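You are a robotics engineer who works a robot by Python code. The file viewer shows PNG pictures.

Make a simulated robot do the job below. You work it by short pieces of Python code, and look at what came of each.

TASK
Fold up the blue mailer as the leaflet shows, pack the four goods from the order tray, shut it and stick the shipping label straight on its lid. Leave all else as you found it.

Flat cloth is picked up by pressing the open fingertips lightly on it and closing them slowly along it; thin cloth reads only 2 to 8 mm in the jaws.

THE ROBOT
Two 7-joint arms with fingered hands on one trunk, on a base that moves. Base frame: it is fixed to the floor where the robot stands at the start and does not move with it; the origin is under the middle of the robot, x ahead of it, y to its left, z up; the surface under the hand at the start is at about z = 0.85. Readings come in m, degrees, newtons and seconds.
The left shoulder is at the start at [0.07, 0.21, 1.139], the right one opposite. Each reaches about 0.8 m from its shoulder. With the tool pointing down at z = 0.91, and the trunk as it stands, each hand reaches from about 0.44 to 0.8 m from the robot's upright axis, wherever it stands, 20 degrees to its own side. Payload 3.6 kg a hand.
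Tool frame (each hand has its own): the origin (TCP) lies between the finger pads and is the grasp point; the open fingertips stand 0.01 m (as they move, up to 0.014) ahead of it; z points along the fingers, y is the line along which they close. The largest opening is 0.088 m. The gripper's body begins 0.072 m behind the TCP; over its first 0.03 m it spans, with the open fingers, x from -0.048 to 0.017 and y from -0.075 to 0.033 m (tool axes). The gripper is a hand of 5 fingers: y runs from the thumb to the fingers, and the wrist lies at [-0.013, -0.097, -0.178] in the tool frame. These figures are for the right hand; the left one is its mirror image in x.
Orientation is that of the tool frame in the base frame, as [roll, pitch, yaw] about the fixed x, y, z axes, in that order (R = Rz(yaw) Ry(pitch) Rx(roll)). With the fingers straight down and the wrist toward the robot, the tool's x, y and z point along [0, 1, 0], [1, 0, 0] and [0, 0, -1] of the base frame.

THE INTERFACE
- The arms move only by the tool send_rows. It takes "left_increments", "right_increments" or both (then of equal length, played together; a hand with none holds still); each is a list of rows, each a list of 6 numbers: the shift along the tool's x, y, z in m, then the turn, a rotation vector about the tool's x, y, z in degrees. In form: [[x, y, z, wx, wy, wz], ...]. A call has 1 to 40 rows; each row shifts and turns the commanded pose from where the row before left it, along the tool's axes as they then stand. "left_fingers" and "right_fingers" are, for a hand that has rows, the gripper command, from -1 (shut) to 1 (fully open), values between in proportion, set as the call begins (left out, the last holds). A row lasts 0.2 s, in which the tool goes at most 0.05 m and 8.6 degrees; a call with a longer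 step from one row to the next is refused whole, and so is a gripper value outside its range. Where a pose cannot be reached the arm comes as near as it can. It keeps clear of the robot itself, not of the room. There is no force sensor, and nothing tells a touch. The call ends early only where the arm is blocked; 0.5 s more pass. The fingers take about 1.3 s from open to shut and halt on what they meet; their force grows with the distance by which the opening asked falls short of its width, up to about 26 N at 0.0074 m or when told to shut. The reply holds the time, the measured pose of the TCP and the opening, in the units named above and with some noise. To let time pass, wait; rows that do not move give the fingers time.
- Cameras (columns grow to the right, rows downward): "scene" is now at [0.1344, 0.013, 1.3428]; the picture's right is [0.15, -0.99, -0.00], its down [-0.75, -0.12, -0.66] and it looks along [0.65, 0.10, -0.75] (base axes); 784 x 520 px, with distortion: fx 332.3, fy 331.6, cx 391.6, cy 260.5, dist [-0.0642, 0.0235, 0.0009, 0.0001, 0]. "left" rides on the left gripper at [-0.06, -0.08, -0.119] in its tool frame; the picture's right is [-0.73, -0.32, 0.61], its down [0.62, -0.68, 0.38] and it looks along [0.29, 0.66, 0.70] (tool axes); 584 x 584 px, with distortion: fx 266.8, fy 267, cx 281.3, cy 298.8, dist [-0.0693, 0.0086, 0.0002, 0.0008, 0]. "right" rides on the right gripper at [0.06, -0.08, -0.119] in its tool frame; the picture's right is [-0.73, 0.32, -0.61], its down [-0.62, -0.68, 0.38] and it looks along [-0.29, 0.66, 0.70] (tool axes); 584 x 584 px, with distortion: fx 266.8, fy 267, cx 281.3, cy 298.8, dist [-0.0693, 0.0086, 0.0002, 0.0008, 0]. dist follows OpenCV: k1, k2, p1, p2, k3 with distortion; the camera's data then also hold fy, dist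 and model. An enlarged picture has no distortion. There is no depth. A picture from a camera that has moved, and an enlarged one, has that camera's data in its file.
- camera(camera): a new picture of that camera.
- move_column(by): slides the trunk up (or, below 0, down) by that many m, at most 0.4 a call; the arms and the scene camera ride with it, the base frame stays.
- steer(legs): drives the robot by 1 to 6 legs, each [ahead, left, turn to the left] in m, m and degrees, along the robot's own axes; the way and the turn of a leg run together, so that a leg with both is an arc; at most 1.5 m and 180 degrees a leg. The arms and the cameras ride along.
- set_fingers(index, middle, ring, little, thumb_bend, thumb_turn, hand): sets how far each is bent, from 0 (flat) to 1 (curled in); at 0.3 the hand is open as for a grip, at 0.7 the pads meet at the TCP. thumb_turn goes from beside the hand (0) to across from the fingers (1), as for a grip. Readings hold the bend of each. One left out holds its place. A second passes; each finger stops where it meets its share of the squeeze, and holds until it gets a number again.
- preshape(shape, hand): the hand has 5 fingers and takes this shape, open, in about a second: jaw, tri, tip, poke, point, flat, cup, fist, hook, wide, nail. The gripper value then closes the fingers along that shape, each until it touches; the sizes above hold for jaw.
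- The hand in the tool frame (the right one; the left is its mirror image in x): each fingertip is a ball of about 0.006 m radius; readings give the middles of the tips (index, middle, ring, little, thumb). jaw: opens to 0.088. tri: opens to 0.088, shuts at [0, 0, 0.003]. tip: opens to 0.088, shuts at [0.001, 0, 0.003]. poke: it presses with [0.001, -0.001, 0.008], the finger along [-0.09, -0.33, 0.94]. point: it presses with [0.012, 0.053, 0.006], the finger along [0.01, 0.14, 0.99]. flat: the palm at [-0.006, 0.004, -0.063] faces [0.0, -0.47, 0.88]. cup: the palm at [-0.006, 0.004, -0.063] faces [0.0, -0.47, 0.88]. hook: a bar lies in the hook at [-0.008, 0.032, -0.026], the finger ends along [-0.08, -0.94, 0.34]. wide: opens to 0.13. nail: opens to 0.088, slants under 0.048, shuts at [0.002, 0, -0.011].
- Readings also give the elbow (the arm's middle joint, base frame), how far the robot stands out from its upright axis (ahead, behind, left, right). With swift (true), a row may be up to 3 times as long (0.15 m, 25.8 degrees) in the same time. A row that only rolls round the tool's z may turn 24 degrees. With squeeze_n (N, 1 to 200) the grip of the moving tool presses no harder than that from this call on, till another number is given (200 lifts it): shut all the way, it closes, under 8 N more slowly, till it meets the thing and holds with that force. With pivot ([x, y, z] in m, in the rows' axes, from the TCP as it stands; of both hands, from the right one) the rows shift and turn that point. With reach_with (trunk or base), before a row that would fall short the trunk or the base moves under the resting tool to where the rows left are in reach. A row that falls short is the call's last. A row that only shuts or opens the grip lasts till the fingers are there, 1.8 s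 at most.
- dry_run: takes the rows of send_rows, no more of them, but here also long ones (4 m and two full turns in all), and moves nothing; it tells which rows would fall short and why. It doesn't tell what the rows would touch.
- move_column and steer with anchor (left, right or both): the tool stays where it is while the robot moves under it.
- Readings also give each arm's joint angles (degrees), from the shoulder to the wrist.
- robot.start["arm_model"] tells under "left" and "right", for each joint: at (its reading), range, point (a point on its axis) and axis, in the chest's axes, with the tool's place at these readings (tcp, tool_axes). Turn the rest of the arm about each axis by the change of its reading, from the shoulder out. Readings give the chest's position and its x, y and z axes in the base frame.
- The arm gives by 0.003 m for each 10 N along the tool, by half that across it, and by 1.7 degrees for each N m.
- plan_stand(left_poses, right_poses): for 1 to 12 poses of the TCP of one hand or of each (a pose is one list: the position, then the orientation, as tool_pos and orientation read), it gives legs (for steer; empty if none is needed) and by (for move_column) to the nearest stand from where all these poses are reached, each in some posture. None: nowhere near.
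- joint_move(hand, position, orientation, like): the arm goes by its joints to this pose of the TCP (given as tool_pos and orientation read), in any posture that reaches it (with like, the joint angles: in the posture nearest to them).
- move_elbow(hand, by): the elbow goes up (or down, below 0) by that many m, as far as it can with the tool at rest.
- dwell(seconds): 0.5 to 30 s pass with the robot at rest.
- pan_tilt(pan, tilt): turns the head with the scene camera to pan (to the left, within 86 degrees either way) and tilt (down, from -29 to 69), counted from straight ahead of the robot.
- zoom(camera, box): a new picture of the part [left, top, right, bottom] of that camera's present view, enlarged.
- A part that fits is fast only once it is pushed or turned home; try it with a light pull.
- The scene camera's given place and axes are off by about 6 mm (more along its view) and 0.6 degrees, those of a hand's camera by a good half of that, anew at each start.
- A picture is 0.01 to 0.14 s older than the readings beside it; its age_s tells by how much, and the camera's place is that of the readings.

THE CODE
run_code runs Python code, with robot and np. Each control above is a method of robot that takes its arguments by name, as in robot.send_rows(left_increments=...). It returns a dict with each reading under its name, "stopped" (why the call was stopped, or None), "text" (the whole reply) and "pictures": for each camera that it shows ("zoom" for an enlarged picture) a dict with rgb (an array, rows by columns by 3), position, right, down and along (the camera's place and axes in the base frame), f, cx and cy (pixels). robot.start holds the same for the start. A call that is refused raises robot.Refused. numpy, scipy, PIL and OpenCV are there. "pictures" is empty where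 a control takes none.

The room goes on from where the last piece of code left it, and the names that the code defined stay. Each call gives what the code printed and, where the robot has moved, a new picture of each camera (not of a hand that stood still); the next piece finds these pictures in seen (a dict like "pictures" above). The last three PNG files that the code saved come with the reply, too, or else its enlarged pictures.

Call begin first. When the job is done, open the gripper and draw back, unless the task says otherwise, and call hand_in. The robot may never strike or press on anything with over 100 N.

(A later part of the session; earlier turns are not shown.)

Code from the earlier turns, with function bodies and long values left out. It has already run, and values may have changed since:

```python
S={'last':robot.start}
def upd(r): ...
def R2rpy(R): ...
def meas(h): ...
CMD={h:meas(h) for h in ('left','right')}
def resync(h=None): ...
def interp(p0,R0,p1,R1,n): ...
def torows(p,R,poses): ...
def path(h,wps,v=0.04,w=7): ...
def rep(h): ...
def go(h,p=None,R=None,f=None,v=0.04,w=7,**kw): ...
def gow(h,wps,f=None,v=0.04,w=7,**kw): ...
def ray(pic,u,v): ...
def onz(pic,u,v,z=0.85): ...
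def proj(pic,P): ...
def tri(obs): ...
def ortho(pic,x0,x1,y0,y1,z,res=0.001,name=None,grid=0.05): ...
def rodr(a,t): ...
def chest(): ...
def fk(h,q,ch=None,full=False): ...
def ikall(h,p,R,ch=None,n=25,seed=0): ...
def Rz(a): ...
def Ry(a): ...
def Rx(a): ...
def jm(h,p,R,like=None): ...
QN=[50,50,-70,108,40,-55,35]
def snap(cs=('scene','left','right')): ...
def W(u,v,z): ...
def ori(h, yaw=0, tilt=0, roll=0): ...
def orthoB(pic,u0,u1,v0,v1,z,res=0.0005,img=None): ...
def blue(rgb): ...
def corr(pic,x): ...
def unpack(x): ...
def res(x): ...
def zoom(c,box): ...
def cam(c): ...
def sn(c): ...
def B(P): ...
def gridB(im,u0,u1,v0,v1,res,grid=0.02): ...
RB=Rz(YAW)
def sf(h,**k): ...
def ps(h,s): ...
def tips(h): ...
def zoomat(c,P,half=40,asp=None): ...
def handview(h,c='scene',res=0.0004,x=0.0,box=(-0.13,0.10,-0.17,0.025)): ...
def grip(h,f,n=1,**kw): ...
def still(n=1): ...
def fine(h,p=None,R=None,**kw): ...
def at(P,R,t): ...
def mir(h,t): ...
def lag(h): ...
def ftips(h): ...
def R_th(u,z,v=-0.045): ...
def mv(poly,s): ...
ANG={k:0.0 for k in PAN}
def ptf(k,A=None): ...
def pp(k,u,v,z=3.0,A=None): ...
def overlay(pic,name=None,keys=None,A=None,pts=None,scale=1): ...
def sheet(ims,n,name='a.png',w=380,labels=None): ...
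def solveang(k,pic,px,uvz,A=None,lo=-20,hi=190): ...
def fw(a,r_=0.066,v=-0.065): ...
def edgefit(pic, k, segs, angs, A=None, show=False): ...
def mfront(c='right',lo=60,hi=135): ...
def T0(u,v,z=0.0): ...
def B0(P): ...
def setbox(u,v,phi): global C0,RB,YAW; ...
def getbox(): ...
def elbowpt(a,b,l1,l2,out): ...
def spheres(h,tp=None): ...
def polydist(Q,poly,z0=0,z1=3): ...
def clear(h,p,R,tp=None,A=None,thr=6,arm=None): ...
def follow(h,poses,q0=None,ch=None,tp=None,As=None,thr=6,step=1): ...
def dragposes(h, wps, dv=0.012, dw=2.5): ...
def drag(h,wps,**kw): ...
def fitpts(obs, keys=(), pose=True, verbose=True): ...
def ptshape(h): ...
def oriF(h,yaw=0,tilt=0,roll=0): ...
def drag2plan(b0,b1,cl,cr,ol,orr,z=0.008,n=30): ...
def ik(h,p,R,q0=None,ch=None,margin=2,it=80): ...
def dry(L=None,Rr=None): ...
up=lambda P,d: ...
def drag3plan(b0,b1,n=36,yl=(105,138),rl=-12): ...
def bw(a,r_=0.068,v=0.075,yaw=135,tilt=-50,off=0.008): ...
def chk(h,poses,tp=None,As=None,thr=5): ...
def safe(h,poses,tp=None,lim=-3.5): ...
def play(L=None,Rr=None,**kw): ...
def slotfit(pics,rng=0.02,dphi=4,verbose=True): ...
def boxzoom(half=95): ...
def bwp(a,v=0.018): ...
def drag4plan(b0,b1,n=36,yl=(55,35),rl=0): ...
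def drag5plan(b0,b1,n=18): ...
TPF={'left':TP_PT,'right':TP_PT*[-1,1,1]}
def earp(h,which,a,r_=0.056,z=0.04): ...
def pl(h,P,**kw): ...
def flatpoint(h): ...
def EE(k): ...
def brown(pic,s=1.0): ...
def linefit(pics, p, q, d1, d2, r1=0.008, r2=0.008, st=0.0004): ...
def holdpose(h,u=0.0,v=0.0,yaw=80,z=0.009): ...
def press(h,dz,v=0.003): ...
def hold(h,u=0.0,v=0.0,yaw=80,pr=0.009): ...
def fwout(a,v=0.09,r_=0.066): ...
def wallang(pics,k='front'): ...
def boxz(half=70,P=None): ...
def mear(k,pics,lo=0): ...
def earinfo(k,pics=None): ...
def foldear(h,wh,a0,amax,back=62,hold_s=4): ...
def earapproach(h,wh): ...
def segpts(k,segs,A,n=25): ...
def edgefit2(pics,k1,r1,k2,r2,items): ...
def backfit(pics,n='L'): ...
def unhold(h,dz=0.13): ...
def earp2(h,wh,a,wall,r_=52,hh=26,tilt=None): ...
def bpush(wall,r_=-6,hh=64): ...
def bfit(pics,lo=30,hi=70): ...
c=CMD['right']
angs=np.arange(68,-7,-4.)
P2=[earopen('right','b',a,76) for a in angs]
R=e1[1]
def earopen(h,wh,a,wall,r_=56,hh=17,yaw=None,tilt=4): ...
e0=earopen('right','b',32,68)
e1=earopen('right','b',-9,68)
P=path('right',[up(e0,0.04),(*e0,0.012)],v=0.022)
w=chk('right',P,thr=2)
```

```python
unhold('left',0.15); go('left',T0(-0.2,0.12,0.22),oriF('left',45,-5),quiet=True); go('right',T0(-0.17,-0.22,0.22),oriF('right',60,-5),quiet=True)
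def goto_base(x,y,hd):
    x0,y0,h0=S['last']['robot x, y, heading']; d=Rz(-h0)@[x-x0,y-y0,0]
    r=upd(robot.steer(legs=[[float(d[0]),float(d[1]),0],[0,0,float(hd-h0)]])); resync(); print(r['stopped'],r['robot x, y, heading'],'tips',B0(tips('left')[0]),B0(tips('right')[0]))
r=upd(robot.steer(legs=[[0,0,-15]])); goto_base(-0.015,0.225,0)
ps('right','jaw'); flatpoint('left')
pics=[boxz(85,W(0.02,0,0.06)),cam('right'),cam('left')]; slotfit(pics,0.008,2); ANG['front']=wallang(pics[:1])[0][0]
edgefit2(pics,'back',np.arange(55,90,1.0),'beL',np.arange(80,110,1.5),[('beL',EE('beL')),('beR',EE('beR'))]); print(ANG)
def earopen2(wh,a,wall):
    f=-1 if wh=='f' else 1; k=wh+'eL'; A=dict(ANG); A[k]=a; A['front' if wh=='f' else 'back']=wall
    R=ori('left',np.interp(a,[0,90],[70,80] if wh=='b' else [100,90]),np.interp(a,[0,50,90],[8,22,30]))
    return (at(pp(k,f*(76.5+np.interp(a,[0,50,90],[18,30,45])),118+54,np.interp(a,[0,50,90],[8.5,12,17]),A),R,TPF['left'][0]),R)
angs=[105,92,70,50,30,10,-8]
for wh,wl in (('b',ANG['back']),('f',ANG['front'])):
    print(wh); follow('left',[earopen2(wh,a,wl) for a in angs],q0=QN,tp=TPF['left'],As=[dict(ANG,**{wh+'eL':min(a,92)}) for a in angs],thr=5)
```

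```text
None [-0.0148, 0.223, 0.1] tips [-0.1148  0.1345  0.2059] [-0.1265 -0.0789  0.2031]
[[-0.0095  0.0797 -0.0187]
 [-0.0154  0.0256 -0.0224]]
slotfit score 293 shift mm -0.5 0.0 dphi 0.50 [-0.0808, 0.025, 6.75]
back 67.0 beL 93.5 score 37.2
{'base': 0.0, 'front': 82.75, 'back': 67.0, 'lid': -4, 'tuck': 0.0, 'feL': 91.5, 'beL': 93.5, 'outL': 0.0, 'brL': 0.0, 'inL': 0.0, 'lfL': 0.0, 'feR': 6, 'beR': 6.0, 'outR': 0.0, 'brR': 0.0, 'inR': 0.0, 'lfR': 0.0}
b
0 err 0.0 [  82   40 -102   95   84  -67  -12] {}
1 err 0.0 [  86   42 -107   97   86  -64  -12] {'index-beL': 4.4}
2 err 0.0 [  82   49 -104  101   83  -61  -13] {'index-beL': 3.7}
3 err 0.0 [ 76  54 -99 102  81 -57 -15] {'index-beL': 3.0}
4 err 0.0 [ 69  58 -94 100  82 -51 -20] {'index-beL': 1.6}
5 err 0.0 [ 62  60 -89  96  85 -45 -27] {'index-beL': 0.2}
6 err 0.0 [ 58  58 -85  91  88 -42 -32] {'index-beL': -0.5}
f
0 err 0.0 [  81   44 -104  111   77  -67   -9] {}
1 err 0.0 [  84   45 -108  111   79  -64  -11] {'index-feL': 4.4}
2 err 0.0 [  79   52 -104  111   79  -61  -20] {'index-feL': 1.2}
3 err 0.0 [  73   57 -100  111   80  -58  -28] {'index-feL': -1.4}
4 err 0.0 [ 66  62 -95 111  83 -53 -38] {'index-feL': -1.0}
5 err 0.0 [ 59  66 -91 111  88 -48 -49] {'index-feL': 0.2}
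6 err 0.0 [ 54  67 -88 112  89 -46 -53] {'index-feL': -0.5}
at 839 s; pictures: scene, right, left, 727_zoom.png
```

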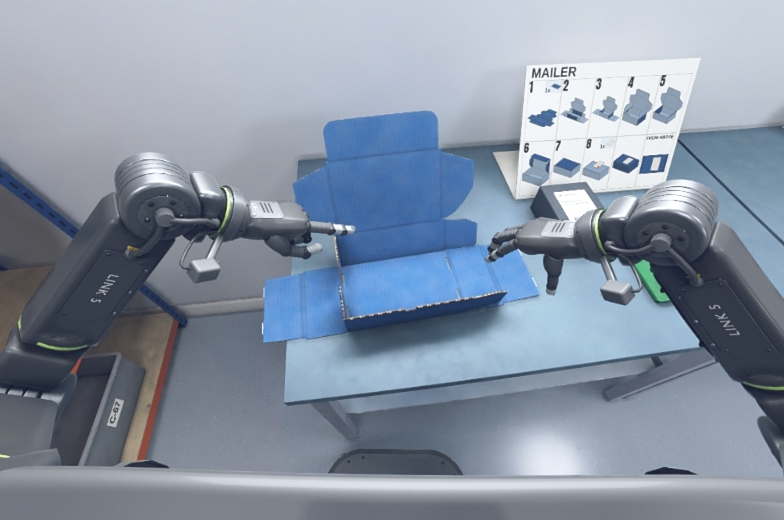

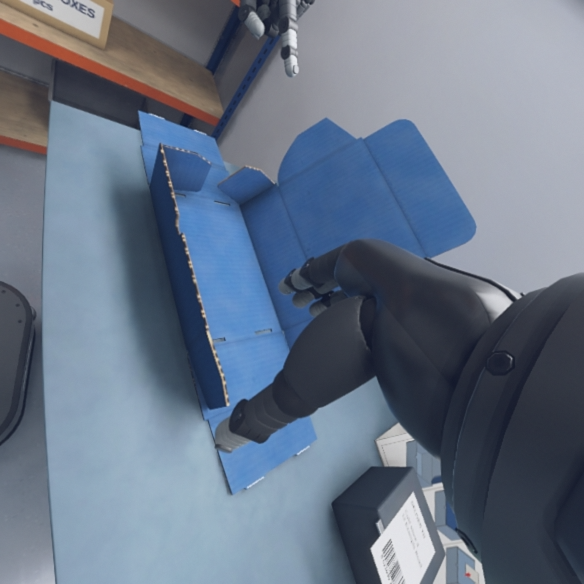

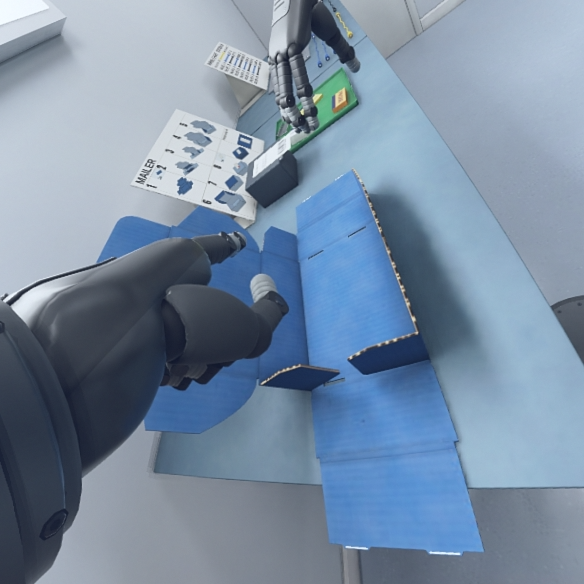

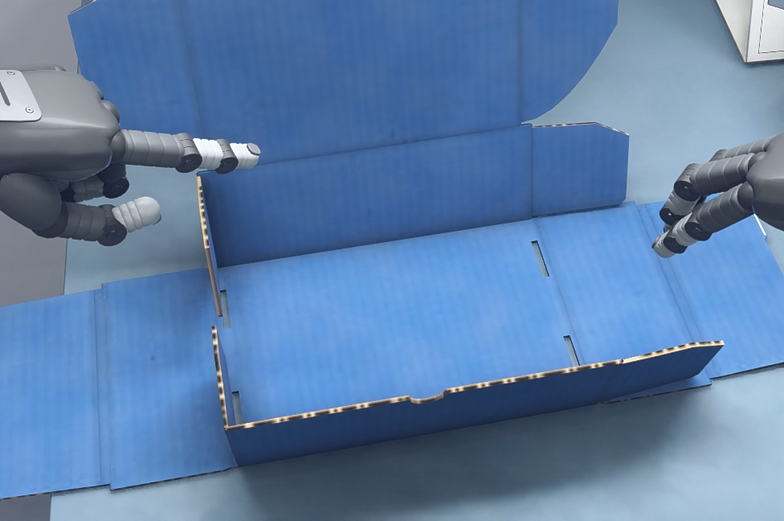

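```python
for yaw in (10,20,30):
    for u in (-0.015,-0.008):
        hp=holdpose('right',u,0.0,yaw); print(yaw,u,{k:v for k,v in clear('right',*hp,A=dict(ANG,back=119,lid=2,beL=0,feL=0,front=83),thr=14).items() if 'base' not in k and 'TABLE' not in k},round(ik('right',*hp)[1],4))
```

```text
10 -0.015 {'thumb-front': 6.7, 'little-back': 9.0, 'ring-back': 7.6, 'middle-back': 3.7, 'little-lid': 8.4, 'palm-lid': 8.1, 'ring-lid': 7.7, 'middle-lid': 6.4, 'index-lid': 13.0} 0.0603
10 -0.008 {'thumb-front': 13.6, 'index-back': 11.3, 'ring-back': 1.5, 'middle-back': -2.4, 'little-back': 2.9, 'little-lid': 2.4, 'palm-lid': 2.1, 'ring-lid': 1.7, 'middle-lid': 0.9, 'index-lid': 7.0} 0.0599
20 -0.015 {'thumb-front': 8.9, 'little-back': 5.5, 'ring-back': 5.9, 'middle-back': 4.5, 'little-lid': 3.7, 'ring-lid': 5.2, 'middle-lid': 6.7, 'palm-lid': 3.8} 0.0312
20 -0.008 {'little-back': -0.6, 'palm-back': 11.6, 'ring-back': -0.2, 'middle-back': -1.6, 'index-back': 13.7, 'little-lid': -2.3, 'palm-lid': -2.2, 'wrist-lid': 11.5, 'ring-lid': -0.8, 'middle-lid': 1.1, 'index-lid': 9.1, 'wrist-tuck': 8.5} 0.0306
30 -0.015 {'thumb-front': 12.6, 'little-back': 3.4, 'ring-back': 4.9, 'middle-back': 6.7, 'palm-back': 14.0, 'little-lid': -0.2, 'palm-lid': 0.2, 'wrist-lid': 9.7, 'ring-lid': 3.5, 'middle-lid': 8.1, 'wrist-tuck': 6.4} 0.0016
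30 -0.008 {'little-back': -3.2, 'ring-back': -1.2, 'middle-back': 0.6, 'palm-back': 8.3, 'little-lid': -6.2, 'palm-lid': -5.8, 'wrist-lid': 3.0, 'ring-lid': -2.5, 'middle-lid': 2.2, 'index-lid': 11.7, 'wrist-tuck': 0.4} 0.0007
at 839 s; pictures: none, as the robot has not moved
```

```python
go('left',T0(-0.12,0.26,0.2),oriF('left',60,5),quiet=True)
hp=holdpose('right',-0.017,0.0,20); q,e=ik('right',*hp,[60,40,-80,110,30,-55,60]); print(q,e)
pa=(hp[0]+RB@[0,-0.10,0.15],hp[1]); q2,e=ik('right',*pa,q); print(q2,e)
jm('right',*pa,q2)
hold('right',-0.017,0.0,20,0.008)
for wh,wl in (('b',ANG['back']),('f',ANG['front'])):
    e0=earopen2(wh,105,wl); P=path('left',[up(e0,0.07),(*e0,0.012)],v=0.025); w=chk('left',P,thr=3); print(w)
    if w: break
    P2=[earopen2(wh,a,wl) for a in np.arange(101,-13,-4.)]
    t=dry(L=P[::2]+P2[::2])
    if 'every row' not in t: break
    pl('left',P,quiet=True); fine('left'); pl('left',P2,quiet=True); still(); ANG[wh+'eL']=0
    e2=earopen2(wh,30,wl); gow('left',[(*e2,0.01),(*up(e2,0.085),0.02)],quiet=True)
go('left',W(0.0,0.27,0.17),ori('left',70,0),quiet=True)
zs=boxz(85,W(0.02,0,0.06)); overlay(zs,'a.png');
```

```text
[ 52.5938  31.3153 -88.9133 105.6017  22.682  -56.7709  56.7764] 2.2539734324269944e-07
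[ 72.6782  51.9295 -85.4648 122.0838  49.8281 -59.2333  46.0745] 4.675832317577602e-07
right pos [0.4615 0.1157 1.0113] err mm [ 0.2 -0.1 -0.2] rot err [ 0.1 -0.  -0.2] open 0.0815 t 846.8
[69.2, 52.2, -81.6, 123.1, 48.9, -61.0, 45.3]
hold path {}
right pos [0.4394 0.2129 0.8727] err mm [-1.1 -0.7 -0.8] rot err [-0.1  0.1  0.3] open 0.0815 t 852.5
lag [-1.1248  1.2594  6.7004] [ 9.7 10.6 11.8 28.1  6.3] [0.31, 0.3, 0.3, 0.3, 0.34, 0.97]
{}
every row is in reach
left fingertips at the last pose, as now bent (base frame): [[0.506, 0.403, 0.868], [0.478, 0.481, 0.907], [0.488, 0.489, 0.913], [0.497, 0.495, 0.916], [0.473, 0.445, 0.877]]
left pos [0.467  0.3914 0.9366] err mm [ 1.  -0.6 -0.2] rot err [ 0.1  0.  -0. ] open 0.0398 t 861.2
{}
every row is in reach
left fingertips at the last pose, as now bent (base frame): [[0.339, 0.366, 0.872], [0.354, 0.45, 0.911], [0.367, 0.451, 0.916], [0.377, 0.452, 0.919], [0.332, 0.421, 0.881]]
left pos [0.3959 0.3772 0.9277] err mm [-2.   0.2  0.5] rot err [ 0.  -0.1 -0. ] open 0.04 t 878.0
at 891 s; pictures: scene, right, left, a.png
```

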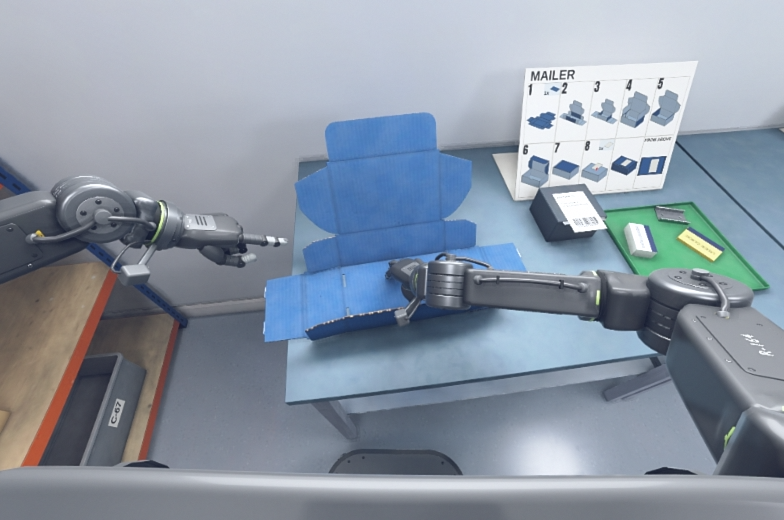

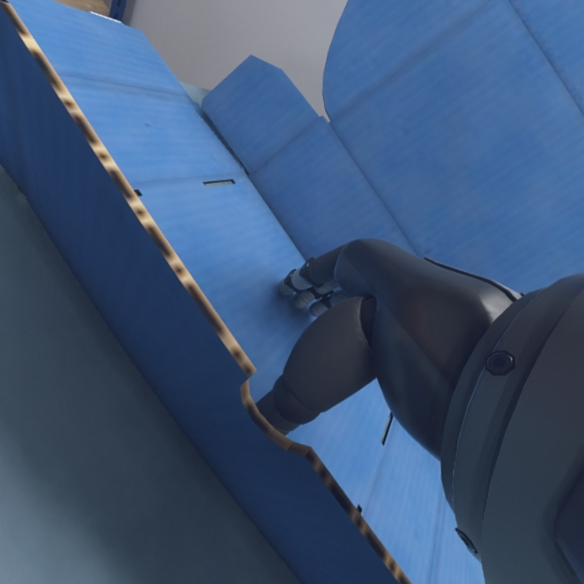

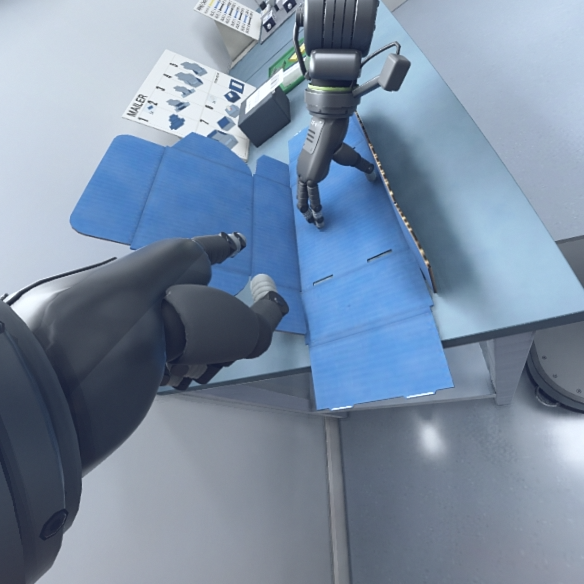

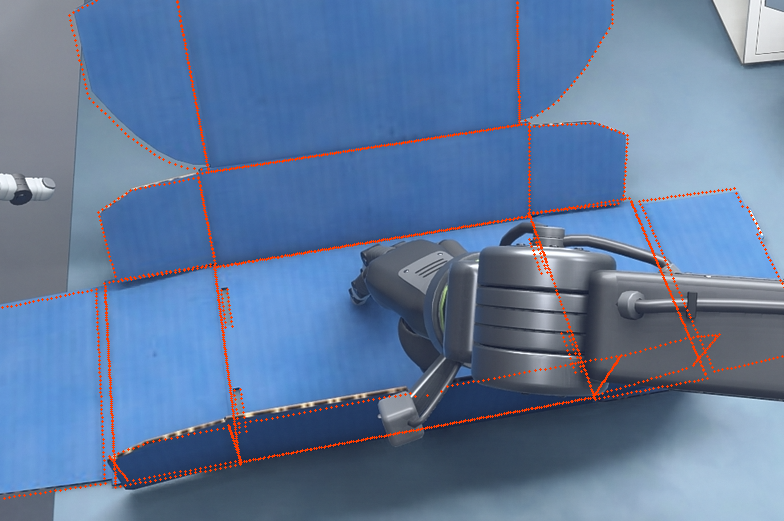

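```python
def bpushL(wall,yaw=104,tilt=-15,roll=0,v=108,hh=64):
    A=dict(ANG,back=wall); R=ori('left',yaw,tilt,roll)
    return (at(pp('back',76.5+hh,v,-6,A),R,TPF['left'][0]),R)
for yaw,tilt,roll in ((104,-15,0),(100,-15,-15),(100,-15,15),(104,-25,-15),(100,-5,-15)):
    print(yaw,tilt,roll); ws=[58,67,90,118]
    follow('left',[bpushL(w,yaw,tilt,roll) for w in ws],q0=[50,30,-60,50,120,-65,-95],tp=TPF['left'],As=[dict(ANG,back=max(w,66),lid=0) for w in ws],thr=4)
```

```text
104 -15 0
0 err 2.1 [  64   19  -91   15  146  -79 -115] {}
1 err 0.1 [  60   26  -74   30  129  -76 -107] {'index-back': -1.1, 'index-lid': 4.0, 'index-beL': -1.2, 'thumb-beL': 1.3, 'index-lfL': -2.1}
2 err 0.0 [ 56  35 -71  49 125 -70 -99] {'index-back': 0.0, 'index-beL': 2.2, 'thumb-beL': -1.3}
3 err 0.0 [ 51  41 -68  63 122 -66 -94] {'index-back': 0.0, 'thumb-beL': -4.4}
100 -15 -15
0 err 25.1 [  68   21 -111   21  162  -79 -105] {}
1 err 18.3 [  68   22 -111   24  162  -79 -104] {'index-back': 0.0, 'index-beL': 0.8, 'thumb-beL': -1.4, 'index-lfL': 2.4}
2 err 1.3 [  69   25 -112   29  162  -79 -103] {'index-back': 0.0, 'index-beL': 3.8, 'thumb-beL': -2.6}
3 err 0.0 [ 59  35 -82  49 134 -75 -91] {'index-back': 0.0, 'thumb-beL': -3.6}
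100 -15 15
0 err 0.0 [  45   36  -53   57  113  -58 -103] {'index-beL': 0.7, 'thumb-beL': 3.8, 'index-lfL': 2.5}
1 err 0.0 [  42   38  -51   61  111  -58 -100] {'index-back': -4.0, 'index-beL': -5.5, 'thumb-beL': -4.6, 'index-lfL': -0.6}
2 err 0.0 [ 38  42 -50  72 109 -55 -94] {'index-back': -1.1, 'index-beL': -1.4, 'thumb-beL': -7.3, 'index-lfL': -0.8}
3 err 0.0 [ 33  46 -48  81 107 -52 -91] {'index-back': 0.0, 'index-beL': 2.6, 'thumb-beL': -7.3}
104 -25 -15
0 err 52.1 [  64   23 -104   25  162  -79 -110] {}
1 err 45.5 [  65   24 -105   27  162  -79 -109] {'index-back': 0.0, 'index-beL': 2.4}
2 err 29.0 [  65   27 -105   32  162  -79 -109] {'index-back': 0.0, 'thumb-beL': 2.0}
3 err 12.1 [  64   29 -105   36  162  -79 -109] {'index-back': 0.0, 'thumb-beL': -5.2}
100 -5 -15
0 err 10.9 [  72   18 -121   20  162  -79 -100] {'thumb-beL': 3.2}
1 err 4.1 [  73   19 -121   22  162  -79  -99] {'index-back': -0.0, 'index-lid': 2.6, 'index-beL': 0.2, 'thumb-beL': -2.3, 'index-lfL': 0.2}
2 err 0.0 [ 67  31 -91  43 132 -75 -86] {'index-back': 0.0, 'thumb-beL': 0.2}
3 err 0.0 [ 64  38 -87  59 126 -70 -79] {'index-back': 0.0, 'thumb-beL': 2.9}
at 891 s; pictures: none, as the robot has not moved
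```

```python
def bpL(w): return bpushL(w,np.interp(w,[60,90,118],[104,105,106]),np.interp(w,[67,90,118],[-15,-8,-4]),np.interp(w,[67,90,118],[0,-9,-15]),v=110,hh=63)
e0=bpL(59); eo=(e0[0]+RB@[0.0,0.10,0.02],e0[1])
P=path('left',[(eo[0]+RB@[-0.05,0.01,0.05],eo[1]),eo,(*e0,0.012)],v=0.025); w=chk('left',P,thr=3); print(w)
ws=np.arange(61,121.1,3.); P2=[bpL(w_) for w_ in ws]; print(chk('left',P2,As=[dict(ANG,back=max(w_,66),lid=0) for w_ in ws],thr=3))
t=dry(L=P[::2]+P2[::2])
```

```text
{}
{'index-back': (-1.4, 2), 'index-beL': (-1.8, 2), 'index-lfL': (-1.0, 2), 'thumb-beL': (0.7, 5)}
every row is in reach
left fingertips at the last pose, as now bent (base frame): [[0.484, 0.337, 0.912], [0.514, 0.422, 0.929], [0.528, 0.423, 0.93], [0.539, 0.424, 0.93], [0.483, 0.391, 0.912]]
at 893 s; pictures: scene
```

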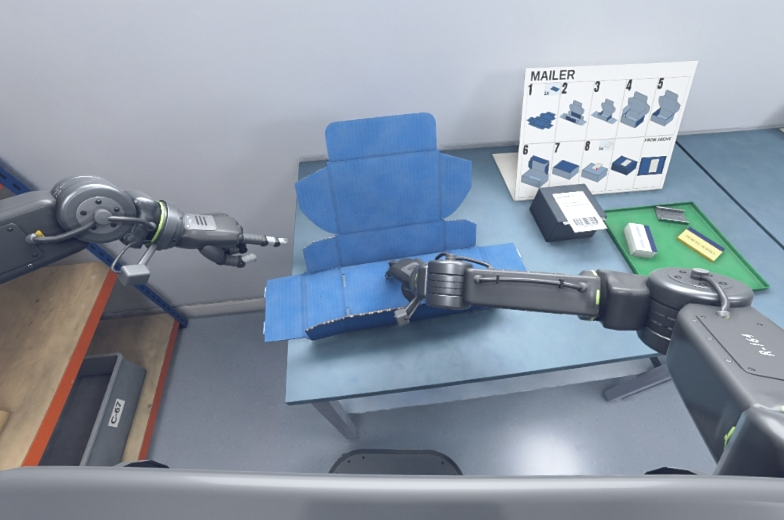

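```python
press('right',0.0015)
pl('left',P,quiet=True); fine('left'); pl('left',P2); still(4)
def bfit0(pics,lo=75,hi=130): edgefit2(pics,'back',np.arange(lo,hi,0.5),'beL',np.arange(-10,20,2.0),[('beL',EE('beL')),('beR',EE('beR'))])
i1=boxz(95,W(0.0,0,0.06)); bfit0([i1,cam('right'),cam('left')]); print(S['last']['left_fingertips'][0])
pl('left',[bpL(w_) for w_ in np.arange(119,77,-2.)],quiet=True); still(3)
i2=boxz(95,W(0.0,0,0.06)); pics=[i2,cam('right'),cam('left')]; slotfit(pics,0.006,2); bfit0(pics); sheet([i1,overlay(i2)],2,w=560)
```

```text
lag [-0.6775  0.9594  9.4004] [11.1 10.1 13.4 29.8  9.3] [0.31, 0.3, 0.3, 0.3, 0.38, 0.97]
left pos [0.5594 0.4215 0.8635] err mm [-0.6  0.6 -0.1] rot err [ 0.3 -0.2  0.1] open 0.0395 t 901.1
left pos [0.4963 0.4127 0.8898] err mm [ 2.  -0.4  4.5] rot err [-1.2  0.3  1.8] open 0.0429 t 906.2
back 113.0 beL 14.0 score 29.0
[-0.0101, 0.0835, -0.0239]
slotfit score 207 shift mm 1.5 -0.5 dphi -0.50 [-0.0793, 0.0246, 6.25]
back 89.5 beL 10.0 score 38.0
at 918 s; pictures: scene, left, a.png
```

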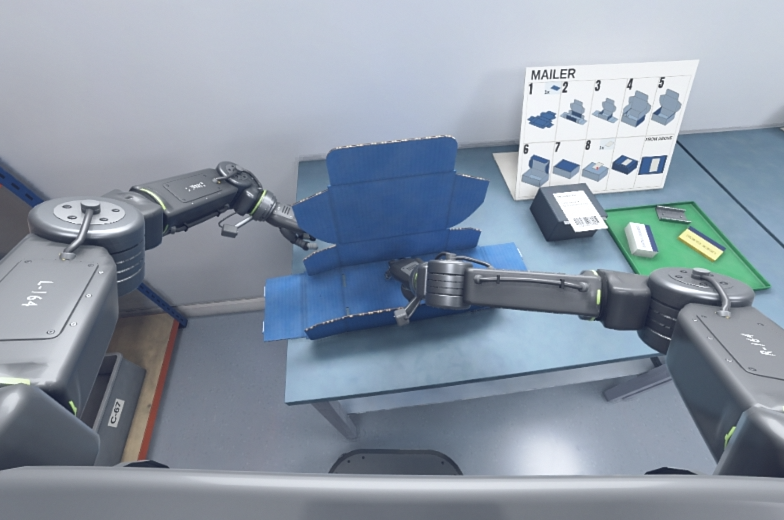

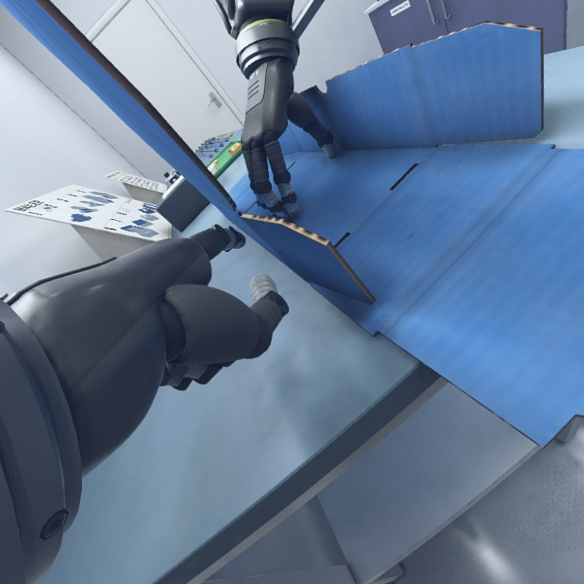

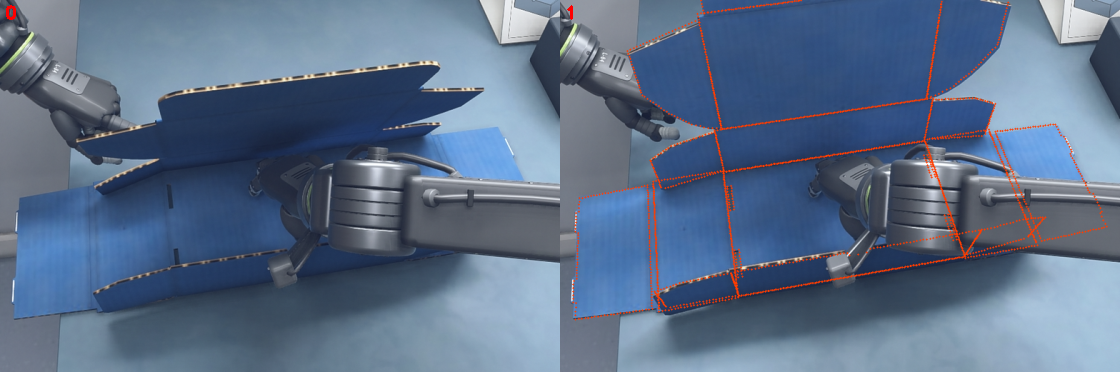

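```python
ANG['lid']=-3
def earp3(h,wh,a,hh,wall=91,r_=54):
    s=1 if h=='left' else -1; f=-1 if wh=='f' else 1; k=wh+'e'+('L' if s>0 else 'R')
    A=dict(ANG); A[k]=a; A['front' if wh=='f' else 'back']=wall
    yaw=np.interp(a,[0,60,120],[58,68,84]) if wh=='f' else np.interp(a,[0,60,120],[88,82,76]); R=ori(h,yaw,np.interp(hh,[16,24,36],[3,0,-7]))
    return (at(pp(k,f*(76.5+hh),s*(118+r_),-5.5,A),R,TPF[h][0]),R)
def earplan(h,wh,a0,amax,h0=36):
    an=np.linspace(a0,amax,int((amax-a0)/4)+2); P=[earp3(h,wh,a,np.interp(a,[0,40,amax],[h0,h0-2,19])) for a in an]
    an2=np.linspace(amax,76,11)[1:]; Q=[earp3(h,wh,a,np.interp(a,[76,amax],[15,19])) for a in an2]
    k=wh+'e'+('L' if h=='left' else 'R'); wl='front' if wh=='f' else 'back'
    print(chk(h,P+Q,As=[dict(ANG,**{k:max(a,ANG[k]),wl:91}) for a in an]+[dict(ANG,**{k:max(a,92),wl:91}) for a in an2],thr=3))
    return P,Q
P2,Q2=earplan('left','b',-8,120)
c=CMD['left']; P=path('left',[(c[0]+RB@[0,0.06,0],None),(*P2[0],0.012)],v=0.015); w=chk('left',P,thr=2); print(w)
t=dry(L=P+P2[::2]+Q2[::3])
```

```text
{'index-beL': (-1.1, 5)}
{}
every row is in reach
left fingertips at the last pose, as now bent (base frame): [[0.455, 0.359, 0.868], [0.441, 0.444, 0.9], [0.453, 0.45, 0.905], [0.462, 0.454, 0.908], [0.431, 0.407, 0.872]]
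at 920 s; pictures: scene
```

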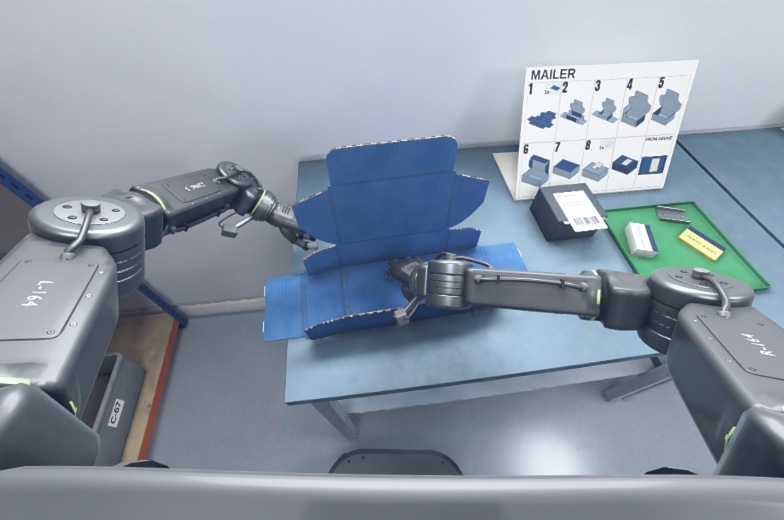

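```python
def bf(n,lo,hi):
    z=boxz(95,W(0.0,0,0.06)); o='R' if n=='L' else 'L'
    edgefit2([z,cam('right'),cam('left')],'back',np.arange(72,100,0.5),'be'+n,np.arange(lo,hi,1.5),[('be'+n,EE('be'+n)),('be'+o,EE('be'+o))]); return z
pl('left',P,quiet=True); fine('left'); pl('left',P2[:22],quiet=True); i0=bf('L',50,100)
pl('left',P2[22:],quiet=True); still(2); i1=bf('L',90,135); print(ftips('left')[0])
pl('left',Q2,quiet=True); still(2); i2=bf('L',70,110); sheet([i0,i1,i2],3,w=480)
```

```text
left pos [0.5058 0.479  0.8605] err mm [ 0.2 -0.1 -0.3] rot err [ 0.2  0.1 -0.2] open 0.0398 t 926.5
back 88.5 beL 83.0 score 38.7
back 83.0 beL 120.0 score 31.6
[31.4 99.5 24. ]
back 82.5 beL 91.0 score 38.0
at 946 s; pictures: scene, left, a.png
```

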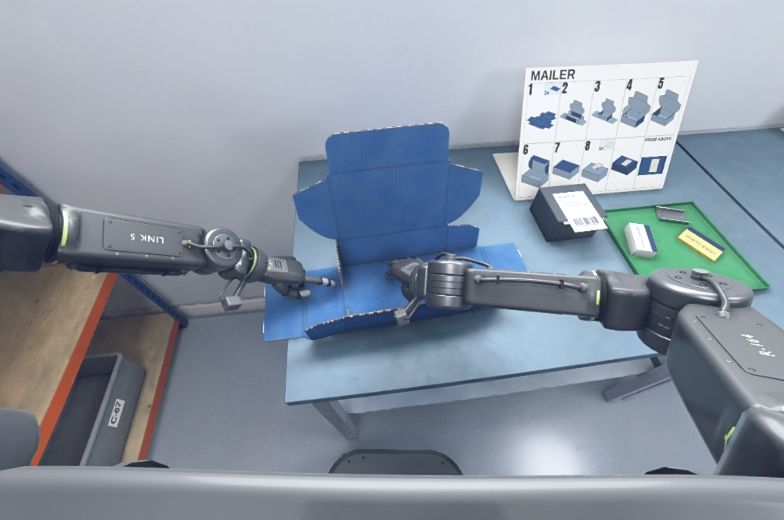

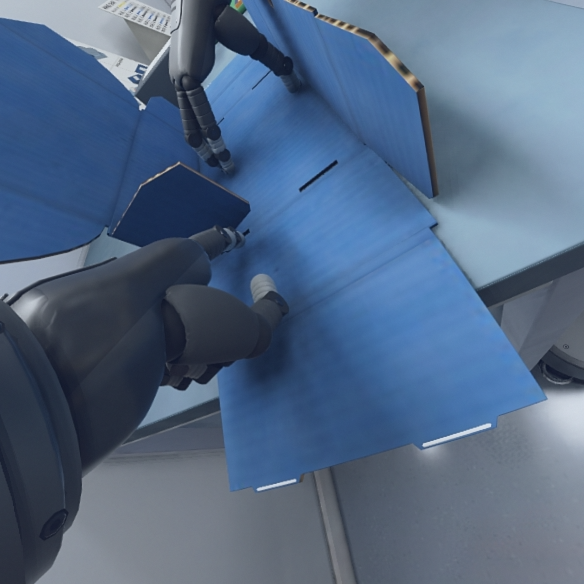

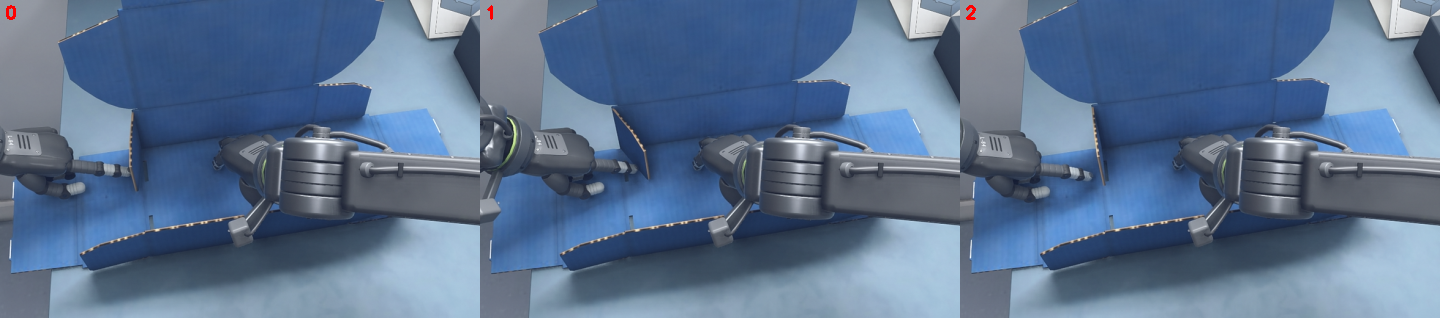

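```python
def bnudge(h,wall):
    s=1 if h=='left' else -1; A=dict(ANG,back=wall); R=ori(h,92,-12)
    return (at(pp('back',76.5+60,s*108,-6,A),R,TPF[h][0]),R)
c=CMD['left']; e0=bnudge('left',72)
P=path('left',[(c[0]+RB@[0,0.04,0.015],None),(e0[0]+RB@[0,0.06,-0.015],e0[1]),(*e0,0.012)],v=0.018); w=chk('left',P,thr=3); print(w)
ws=np.arange(74,96.1,2.); P2=[bnudge('left',w_) for w_ in ws]; print(chk('left',P2,As=[dict(ANG,back=max(w_,82)) for w_ in ws],thr=3))
t=dry(L=P+P2)
if not w and 'every row' in t:
    pl('left',P,quiet=True); fine('left'); pl('left',P2,quiet=True); still(2); i0=bf('L',80,105)
    pl('left',P2[::-1],quiet=True); still(2); i1=bf('L',80,105); sheet([i0,i1],2,w=480)
```

```text
{}
{'index-lfL': (-3.7, 4), 'index-back': (-1.9, 4), 'index-beL': (0.7, 4)}
every row is in reach
left fingertips at the last pose, as now bent (base frame): [[0.515, 0.338, 0.916], [0.517, 0.431, 0.924], [0.529, 0.436, 0.929], [0.539, 0.439, 0.931], [0.5, 0.391, 0.906]]
left pos [0.5366 0.4179 0.8729] err mm [ 1.1 -0.2  0.6] rot err [-0.4 -0.1 -0.2] open 0.04 t 954.2
back 94.5 beL 92.0 score 41.5
back 90.0 beL 92.0 score 38.9
at 965 s; pictures: scene, left, a.png
```

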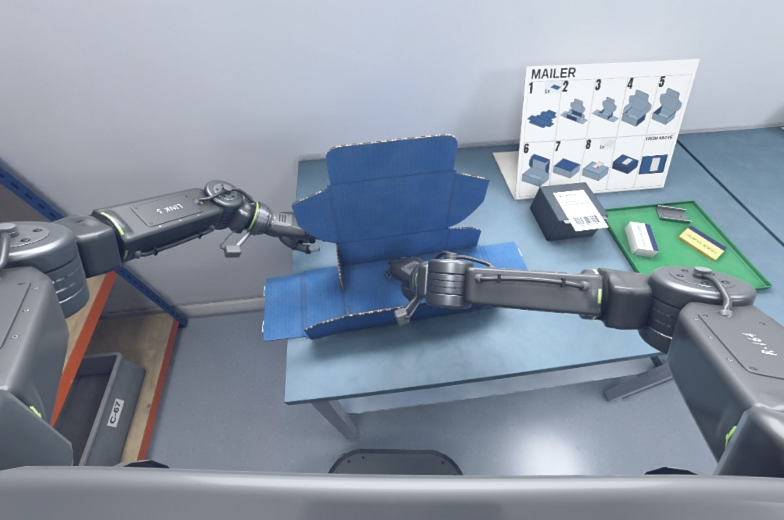

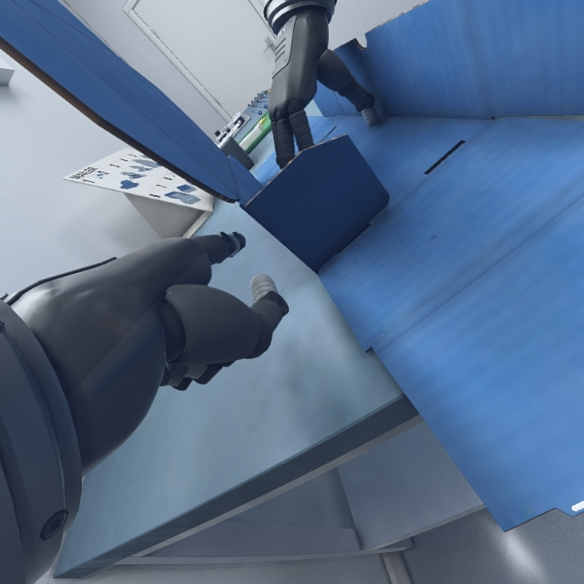

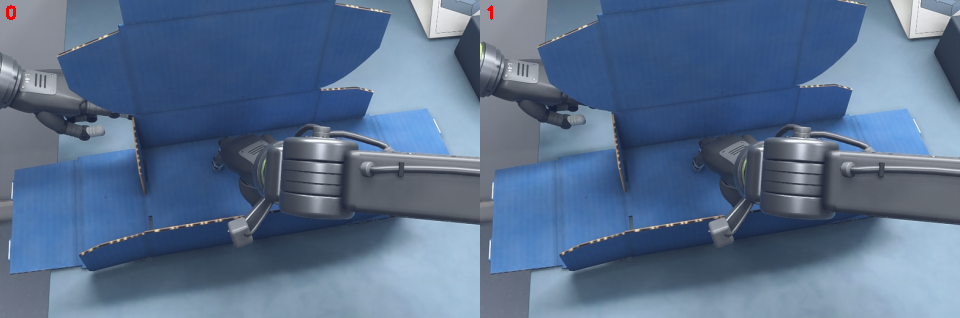

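```python
c=CMD['left']; gow('left',[(c[0]+RB@[0,0.11,0.01],None,0.015),(W(-0.10,0.27,0.10),ori('left',60,-10))],quiet=True)
unhold('right',0.12); hold('right',0.0,-0.015,80,0.009)
pics=[boxz(85,W(0.0,0,0.05)),cam('right'),cam('left')]; slotfit(pics,0.006,2); print(wallang(pics)); ANG['front']=wallang(pics[:1])[0][0]; print(mear('feL',pics,-15),mear('feR',pics,-15))
def fpush(h,wall,v=85,hh=63,yaw=42):
    s=1 if h=='left' else -1; A=dict(ANG,front=wall); R=ori(h,yaw,-18)
    return (at(pp('front',-76.5-hh,s*v,-6,A),R,TPF[h][0]),R)
ws=[68,80,95,117]
follow('left',[fpush('left',w) for w in ws],tp=TPF['left'],As=[dict(ANG,front=max(w,80)) for w in ws],thr=6); print(clear('right',*meas('right'),A=dict(ANG,front=117),thr=12))
```

```text
hold path {}
right pos [0.4629 0.202  0.8745] err mm [ 1.2 -0.3  1. ] rot err [ 0.2 -0.3  0.5] open 0.0801 t 979.9
lag [0.971  0.7614 6.9004] [ 9.   7.9 11.4 27.8  6.6] [0.31, 0.31, 0.3, 0.3, 0.37, 0.97]
slotfit score 237 shift mm -0.5 0.5 dphi -0.50 [-0.0798, 0.0251, 5.75]
[(85.5, 40.3), (88.0, 42.7), (85.75, 7.9)]
[(-5.5, 35.2), (-15.0, 51.6), (-5.0, 18.4)] [(4.0, 42.8), (131.0, 0.8), (11.0, 6.3)]
0 err 0.0 [  44   57 -114  134  -36  -58   92] {}
1 err 0.0 [  34   60 -100  134  -32  -53   85] {'index-front': 0.0}
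2 err 0.0 [ 30  61 -92 133 -27 -49  81] {'index-front': 0.0}
3 err 0.0 [ 30  60 -87 130 -23 -45  78] {'index-front': -0.0}
{'index-base': 0.0, 'ring-base': 2.4, 'thumb-base': -2.9, 'middle-base': -1.1, 'index-TABLE': 3.0, 'ring-TABLE': 5.4, 'thumb-TABLE': 0.1, 'middle-TABLE': 1.9}
at 983 s; pictures: scene, right, left, 835_zoom.png
```

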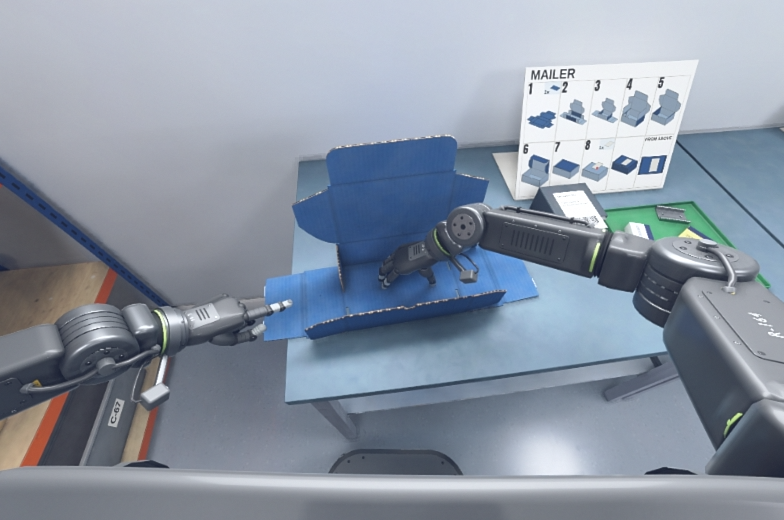

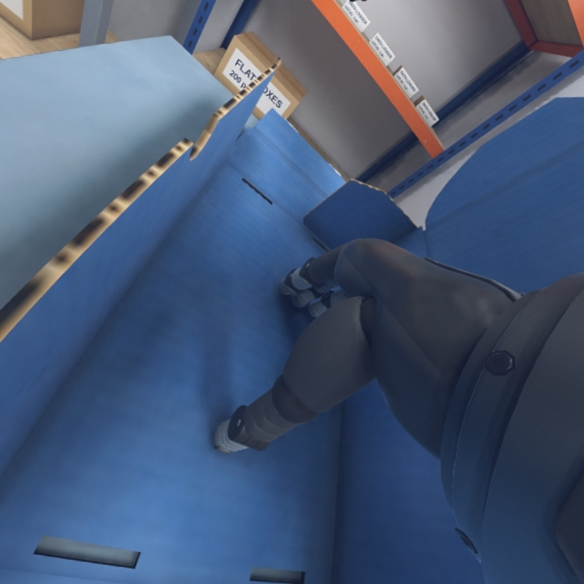

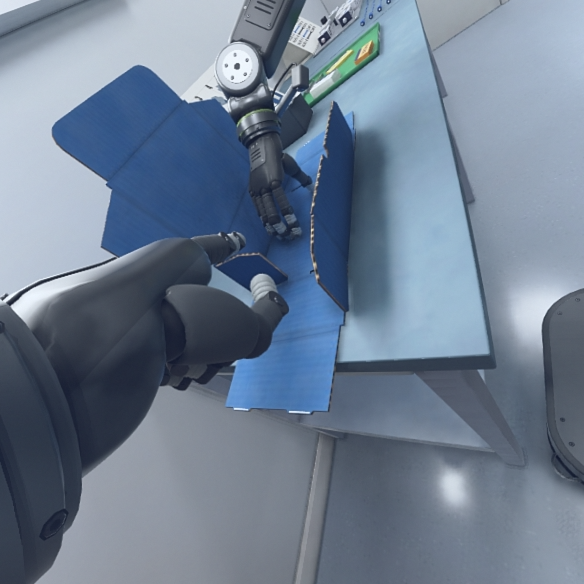

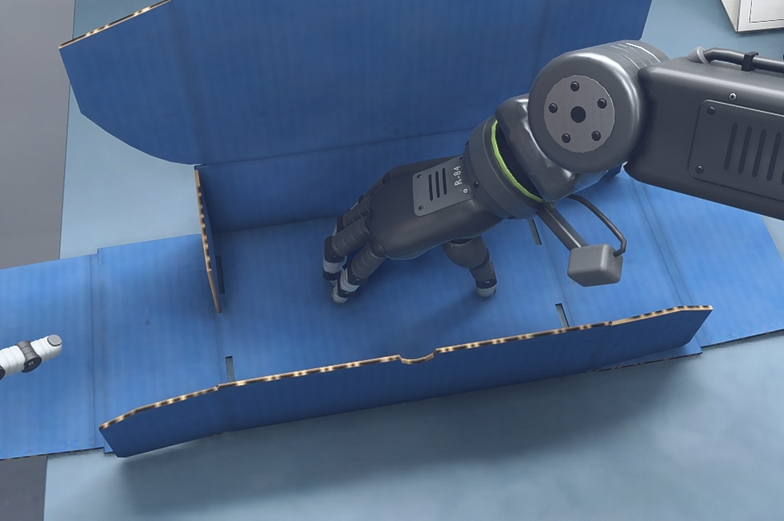

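```python
e0=fpush('left',72,yaw=48); P=path('left',[(e0[0]+RB@[-0.015,0.10,0.02],e0[1]),(*e0,0.015)],v=0.02); w=chk('left',P,thr=3); print(w)
ws=np.arange(74,106.1,2.); P2=[fpush('left',w_,yaw=48) for w_ in ws]; print(chk('left',P2,As=[dict(ANG,front=max(w_,85)) for w_ in ws],thr=3))
t=dry(L=P+P2[::2])
if not w and 'every row' in t:
    pl('left',P,quiet=True); fine('left'); pl('left',P2,quiet=True); still(2); print(wallang([boxz(),cam('right'),cam('left')]))
    pl('left',P2[::-1],quiet=True); still(2); print(wallang([boxz(),cam('right'),cam('left')]))
```

```text
{}
{'index-front': (-1.0, 6)}
left hand would fall short: row 1, 2, 3, 4, 5, 6, 7, 8, 9, 10, 11, 12, 21 (row 1: joint 3, 7 at its end (1 is at the shoulder); short by 0.018 m and 3.0 degrees; another posture of the arm reaches the last pose; with reach_with the robot looks for a place from which the rows are in reach)
left fingertips at the last pose, as now bent (base frame): [[0.377, 0.287, 0.919], [0.314, 0.356, 0.918], [0.319, 0.368, 0.922], [0.324, 0.377, 0.925], [0.331, 0.314, 0.904]]
at 985 s; pictures: scene
```

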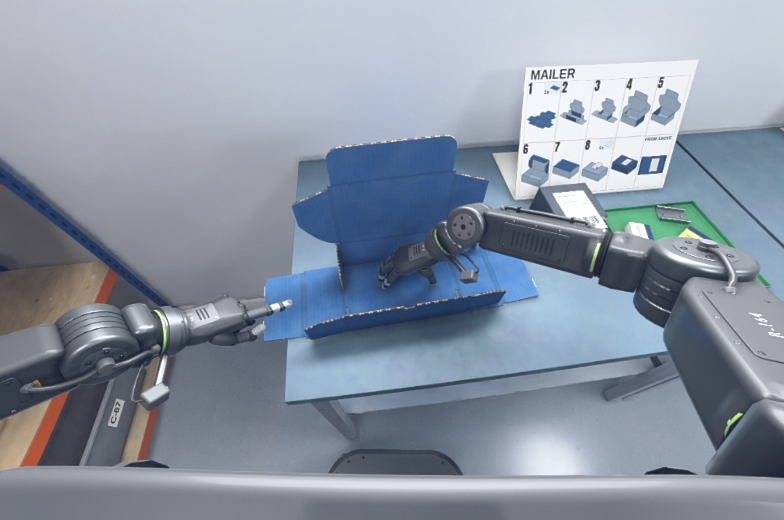

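```python
print(S['last']['left_joint angles'])
def natural(h,p,R):
    q,e=ik(h,p,R,[50,55,-70,110,60,-45,10]); print('target posture',np.round(q),e); go(h,p,R,quiet=True); print(S['last'][h+'_joint angles'])
    if np.abs(q-np.array(S['last'][h+'_joint angles'])).max()>25: jm(h,p,R,q)
natural('left',T0(-0.12,0.46,0.2),oriF('left',40,0))
e0=fpush('left',72,yaw=48); P=path('left',[(e0[0]+RB@[0.0,0.14,0.03],e0[1]),(*e0,0.015)],v=0.03); w=chk('left',P,thr=3); print(w)
t=dry(L=P+P2[::2])
if not w and 'every row' in t:
    pl('left',P,quiet=True); fine('left'); pl('left',P2,quiet=True); still(2); print(wallang([boxz(),cam('right'),cam('left')]))
    pl('left',P2[::-1],quiet=True); still(2); print(wallang([boxz(),cam('right'),cam('left')])); print(S['last']['left_joint angles'])
```

```text
[109.1, 98.5, -146.9, 136.7, -114.8, 20.2, 171.9]
target posture [ 53. 102. -67. 112. 113. -43. -35.] 7.391535015252344e-07
[104.1, 102.8, -109.6, 112.2, -75.9, 52.8, 147.9]
left pos [0.3784 0.6473 1.0496] err mm [ 0.5  0.6 -0.4] rot err [-0.1  0.1 -0.3] open 0.0398 t 992.9
[52.2, 103.2, -66.1, 112.8, 113.9, -42.4, -35.8]
{}
every row is in reach
left fingertips at the last pose, as now bent (base frame): [[0.377, 0.287, 0.917], [0.314, 0.356, 0.918], [0.319, 0.368, 0.921], [0.324, 0.377, 0.923], [0.331, 0.314, 0.902]]
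left pos [0.2902 0.3319 0.8677] err mm [1.  1.4 0.1] rot err [ 0.1 -0.1  0. ] open 0.0398 t 1001.0
[(101.5, 36.4), (105.25, 47.9), (102.0, 1.3)]
[(82.0, 46.9), (84.75, 41.8), (114.75, 5.4)]
[19.2, 63.2, -82.5, 133.0, 151.9, 40.4, -106.3]
at 1013 s; pictures: scene, left, 852_zoom.png, 858_zoom.png
```

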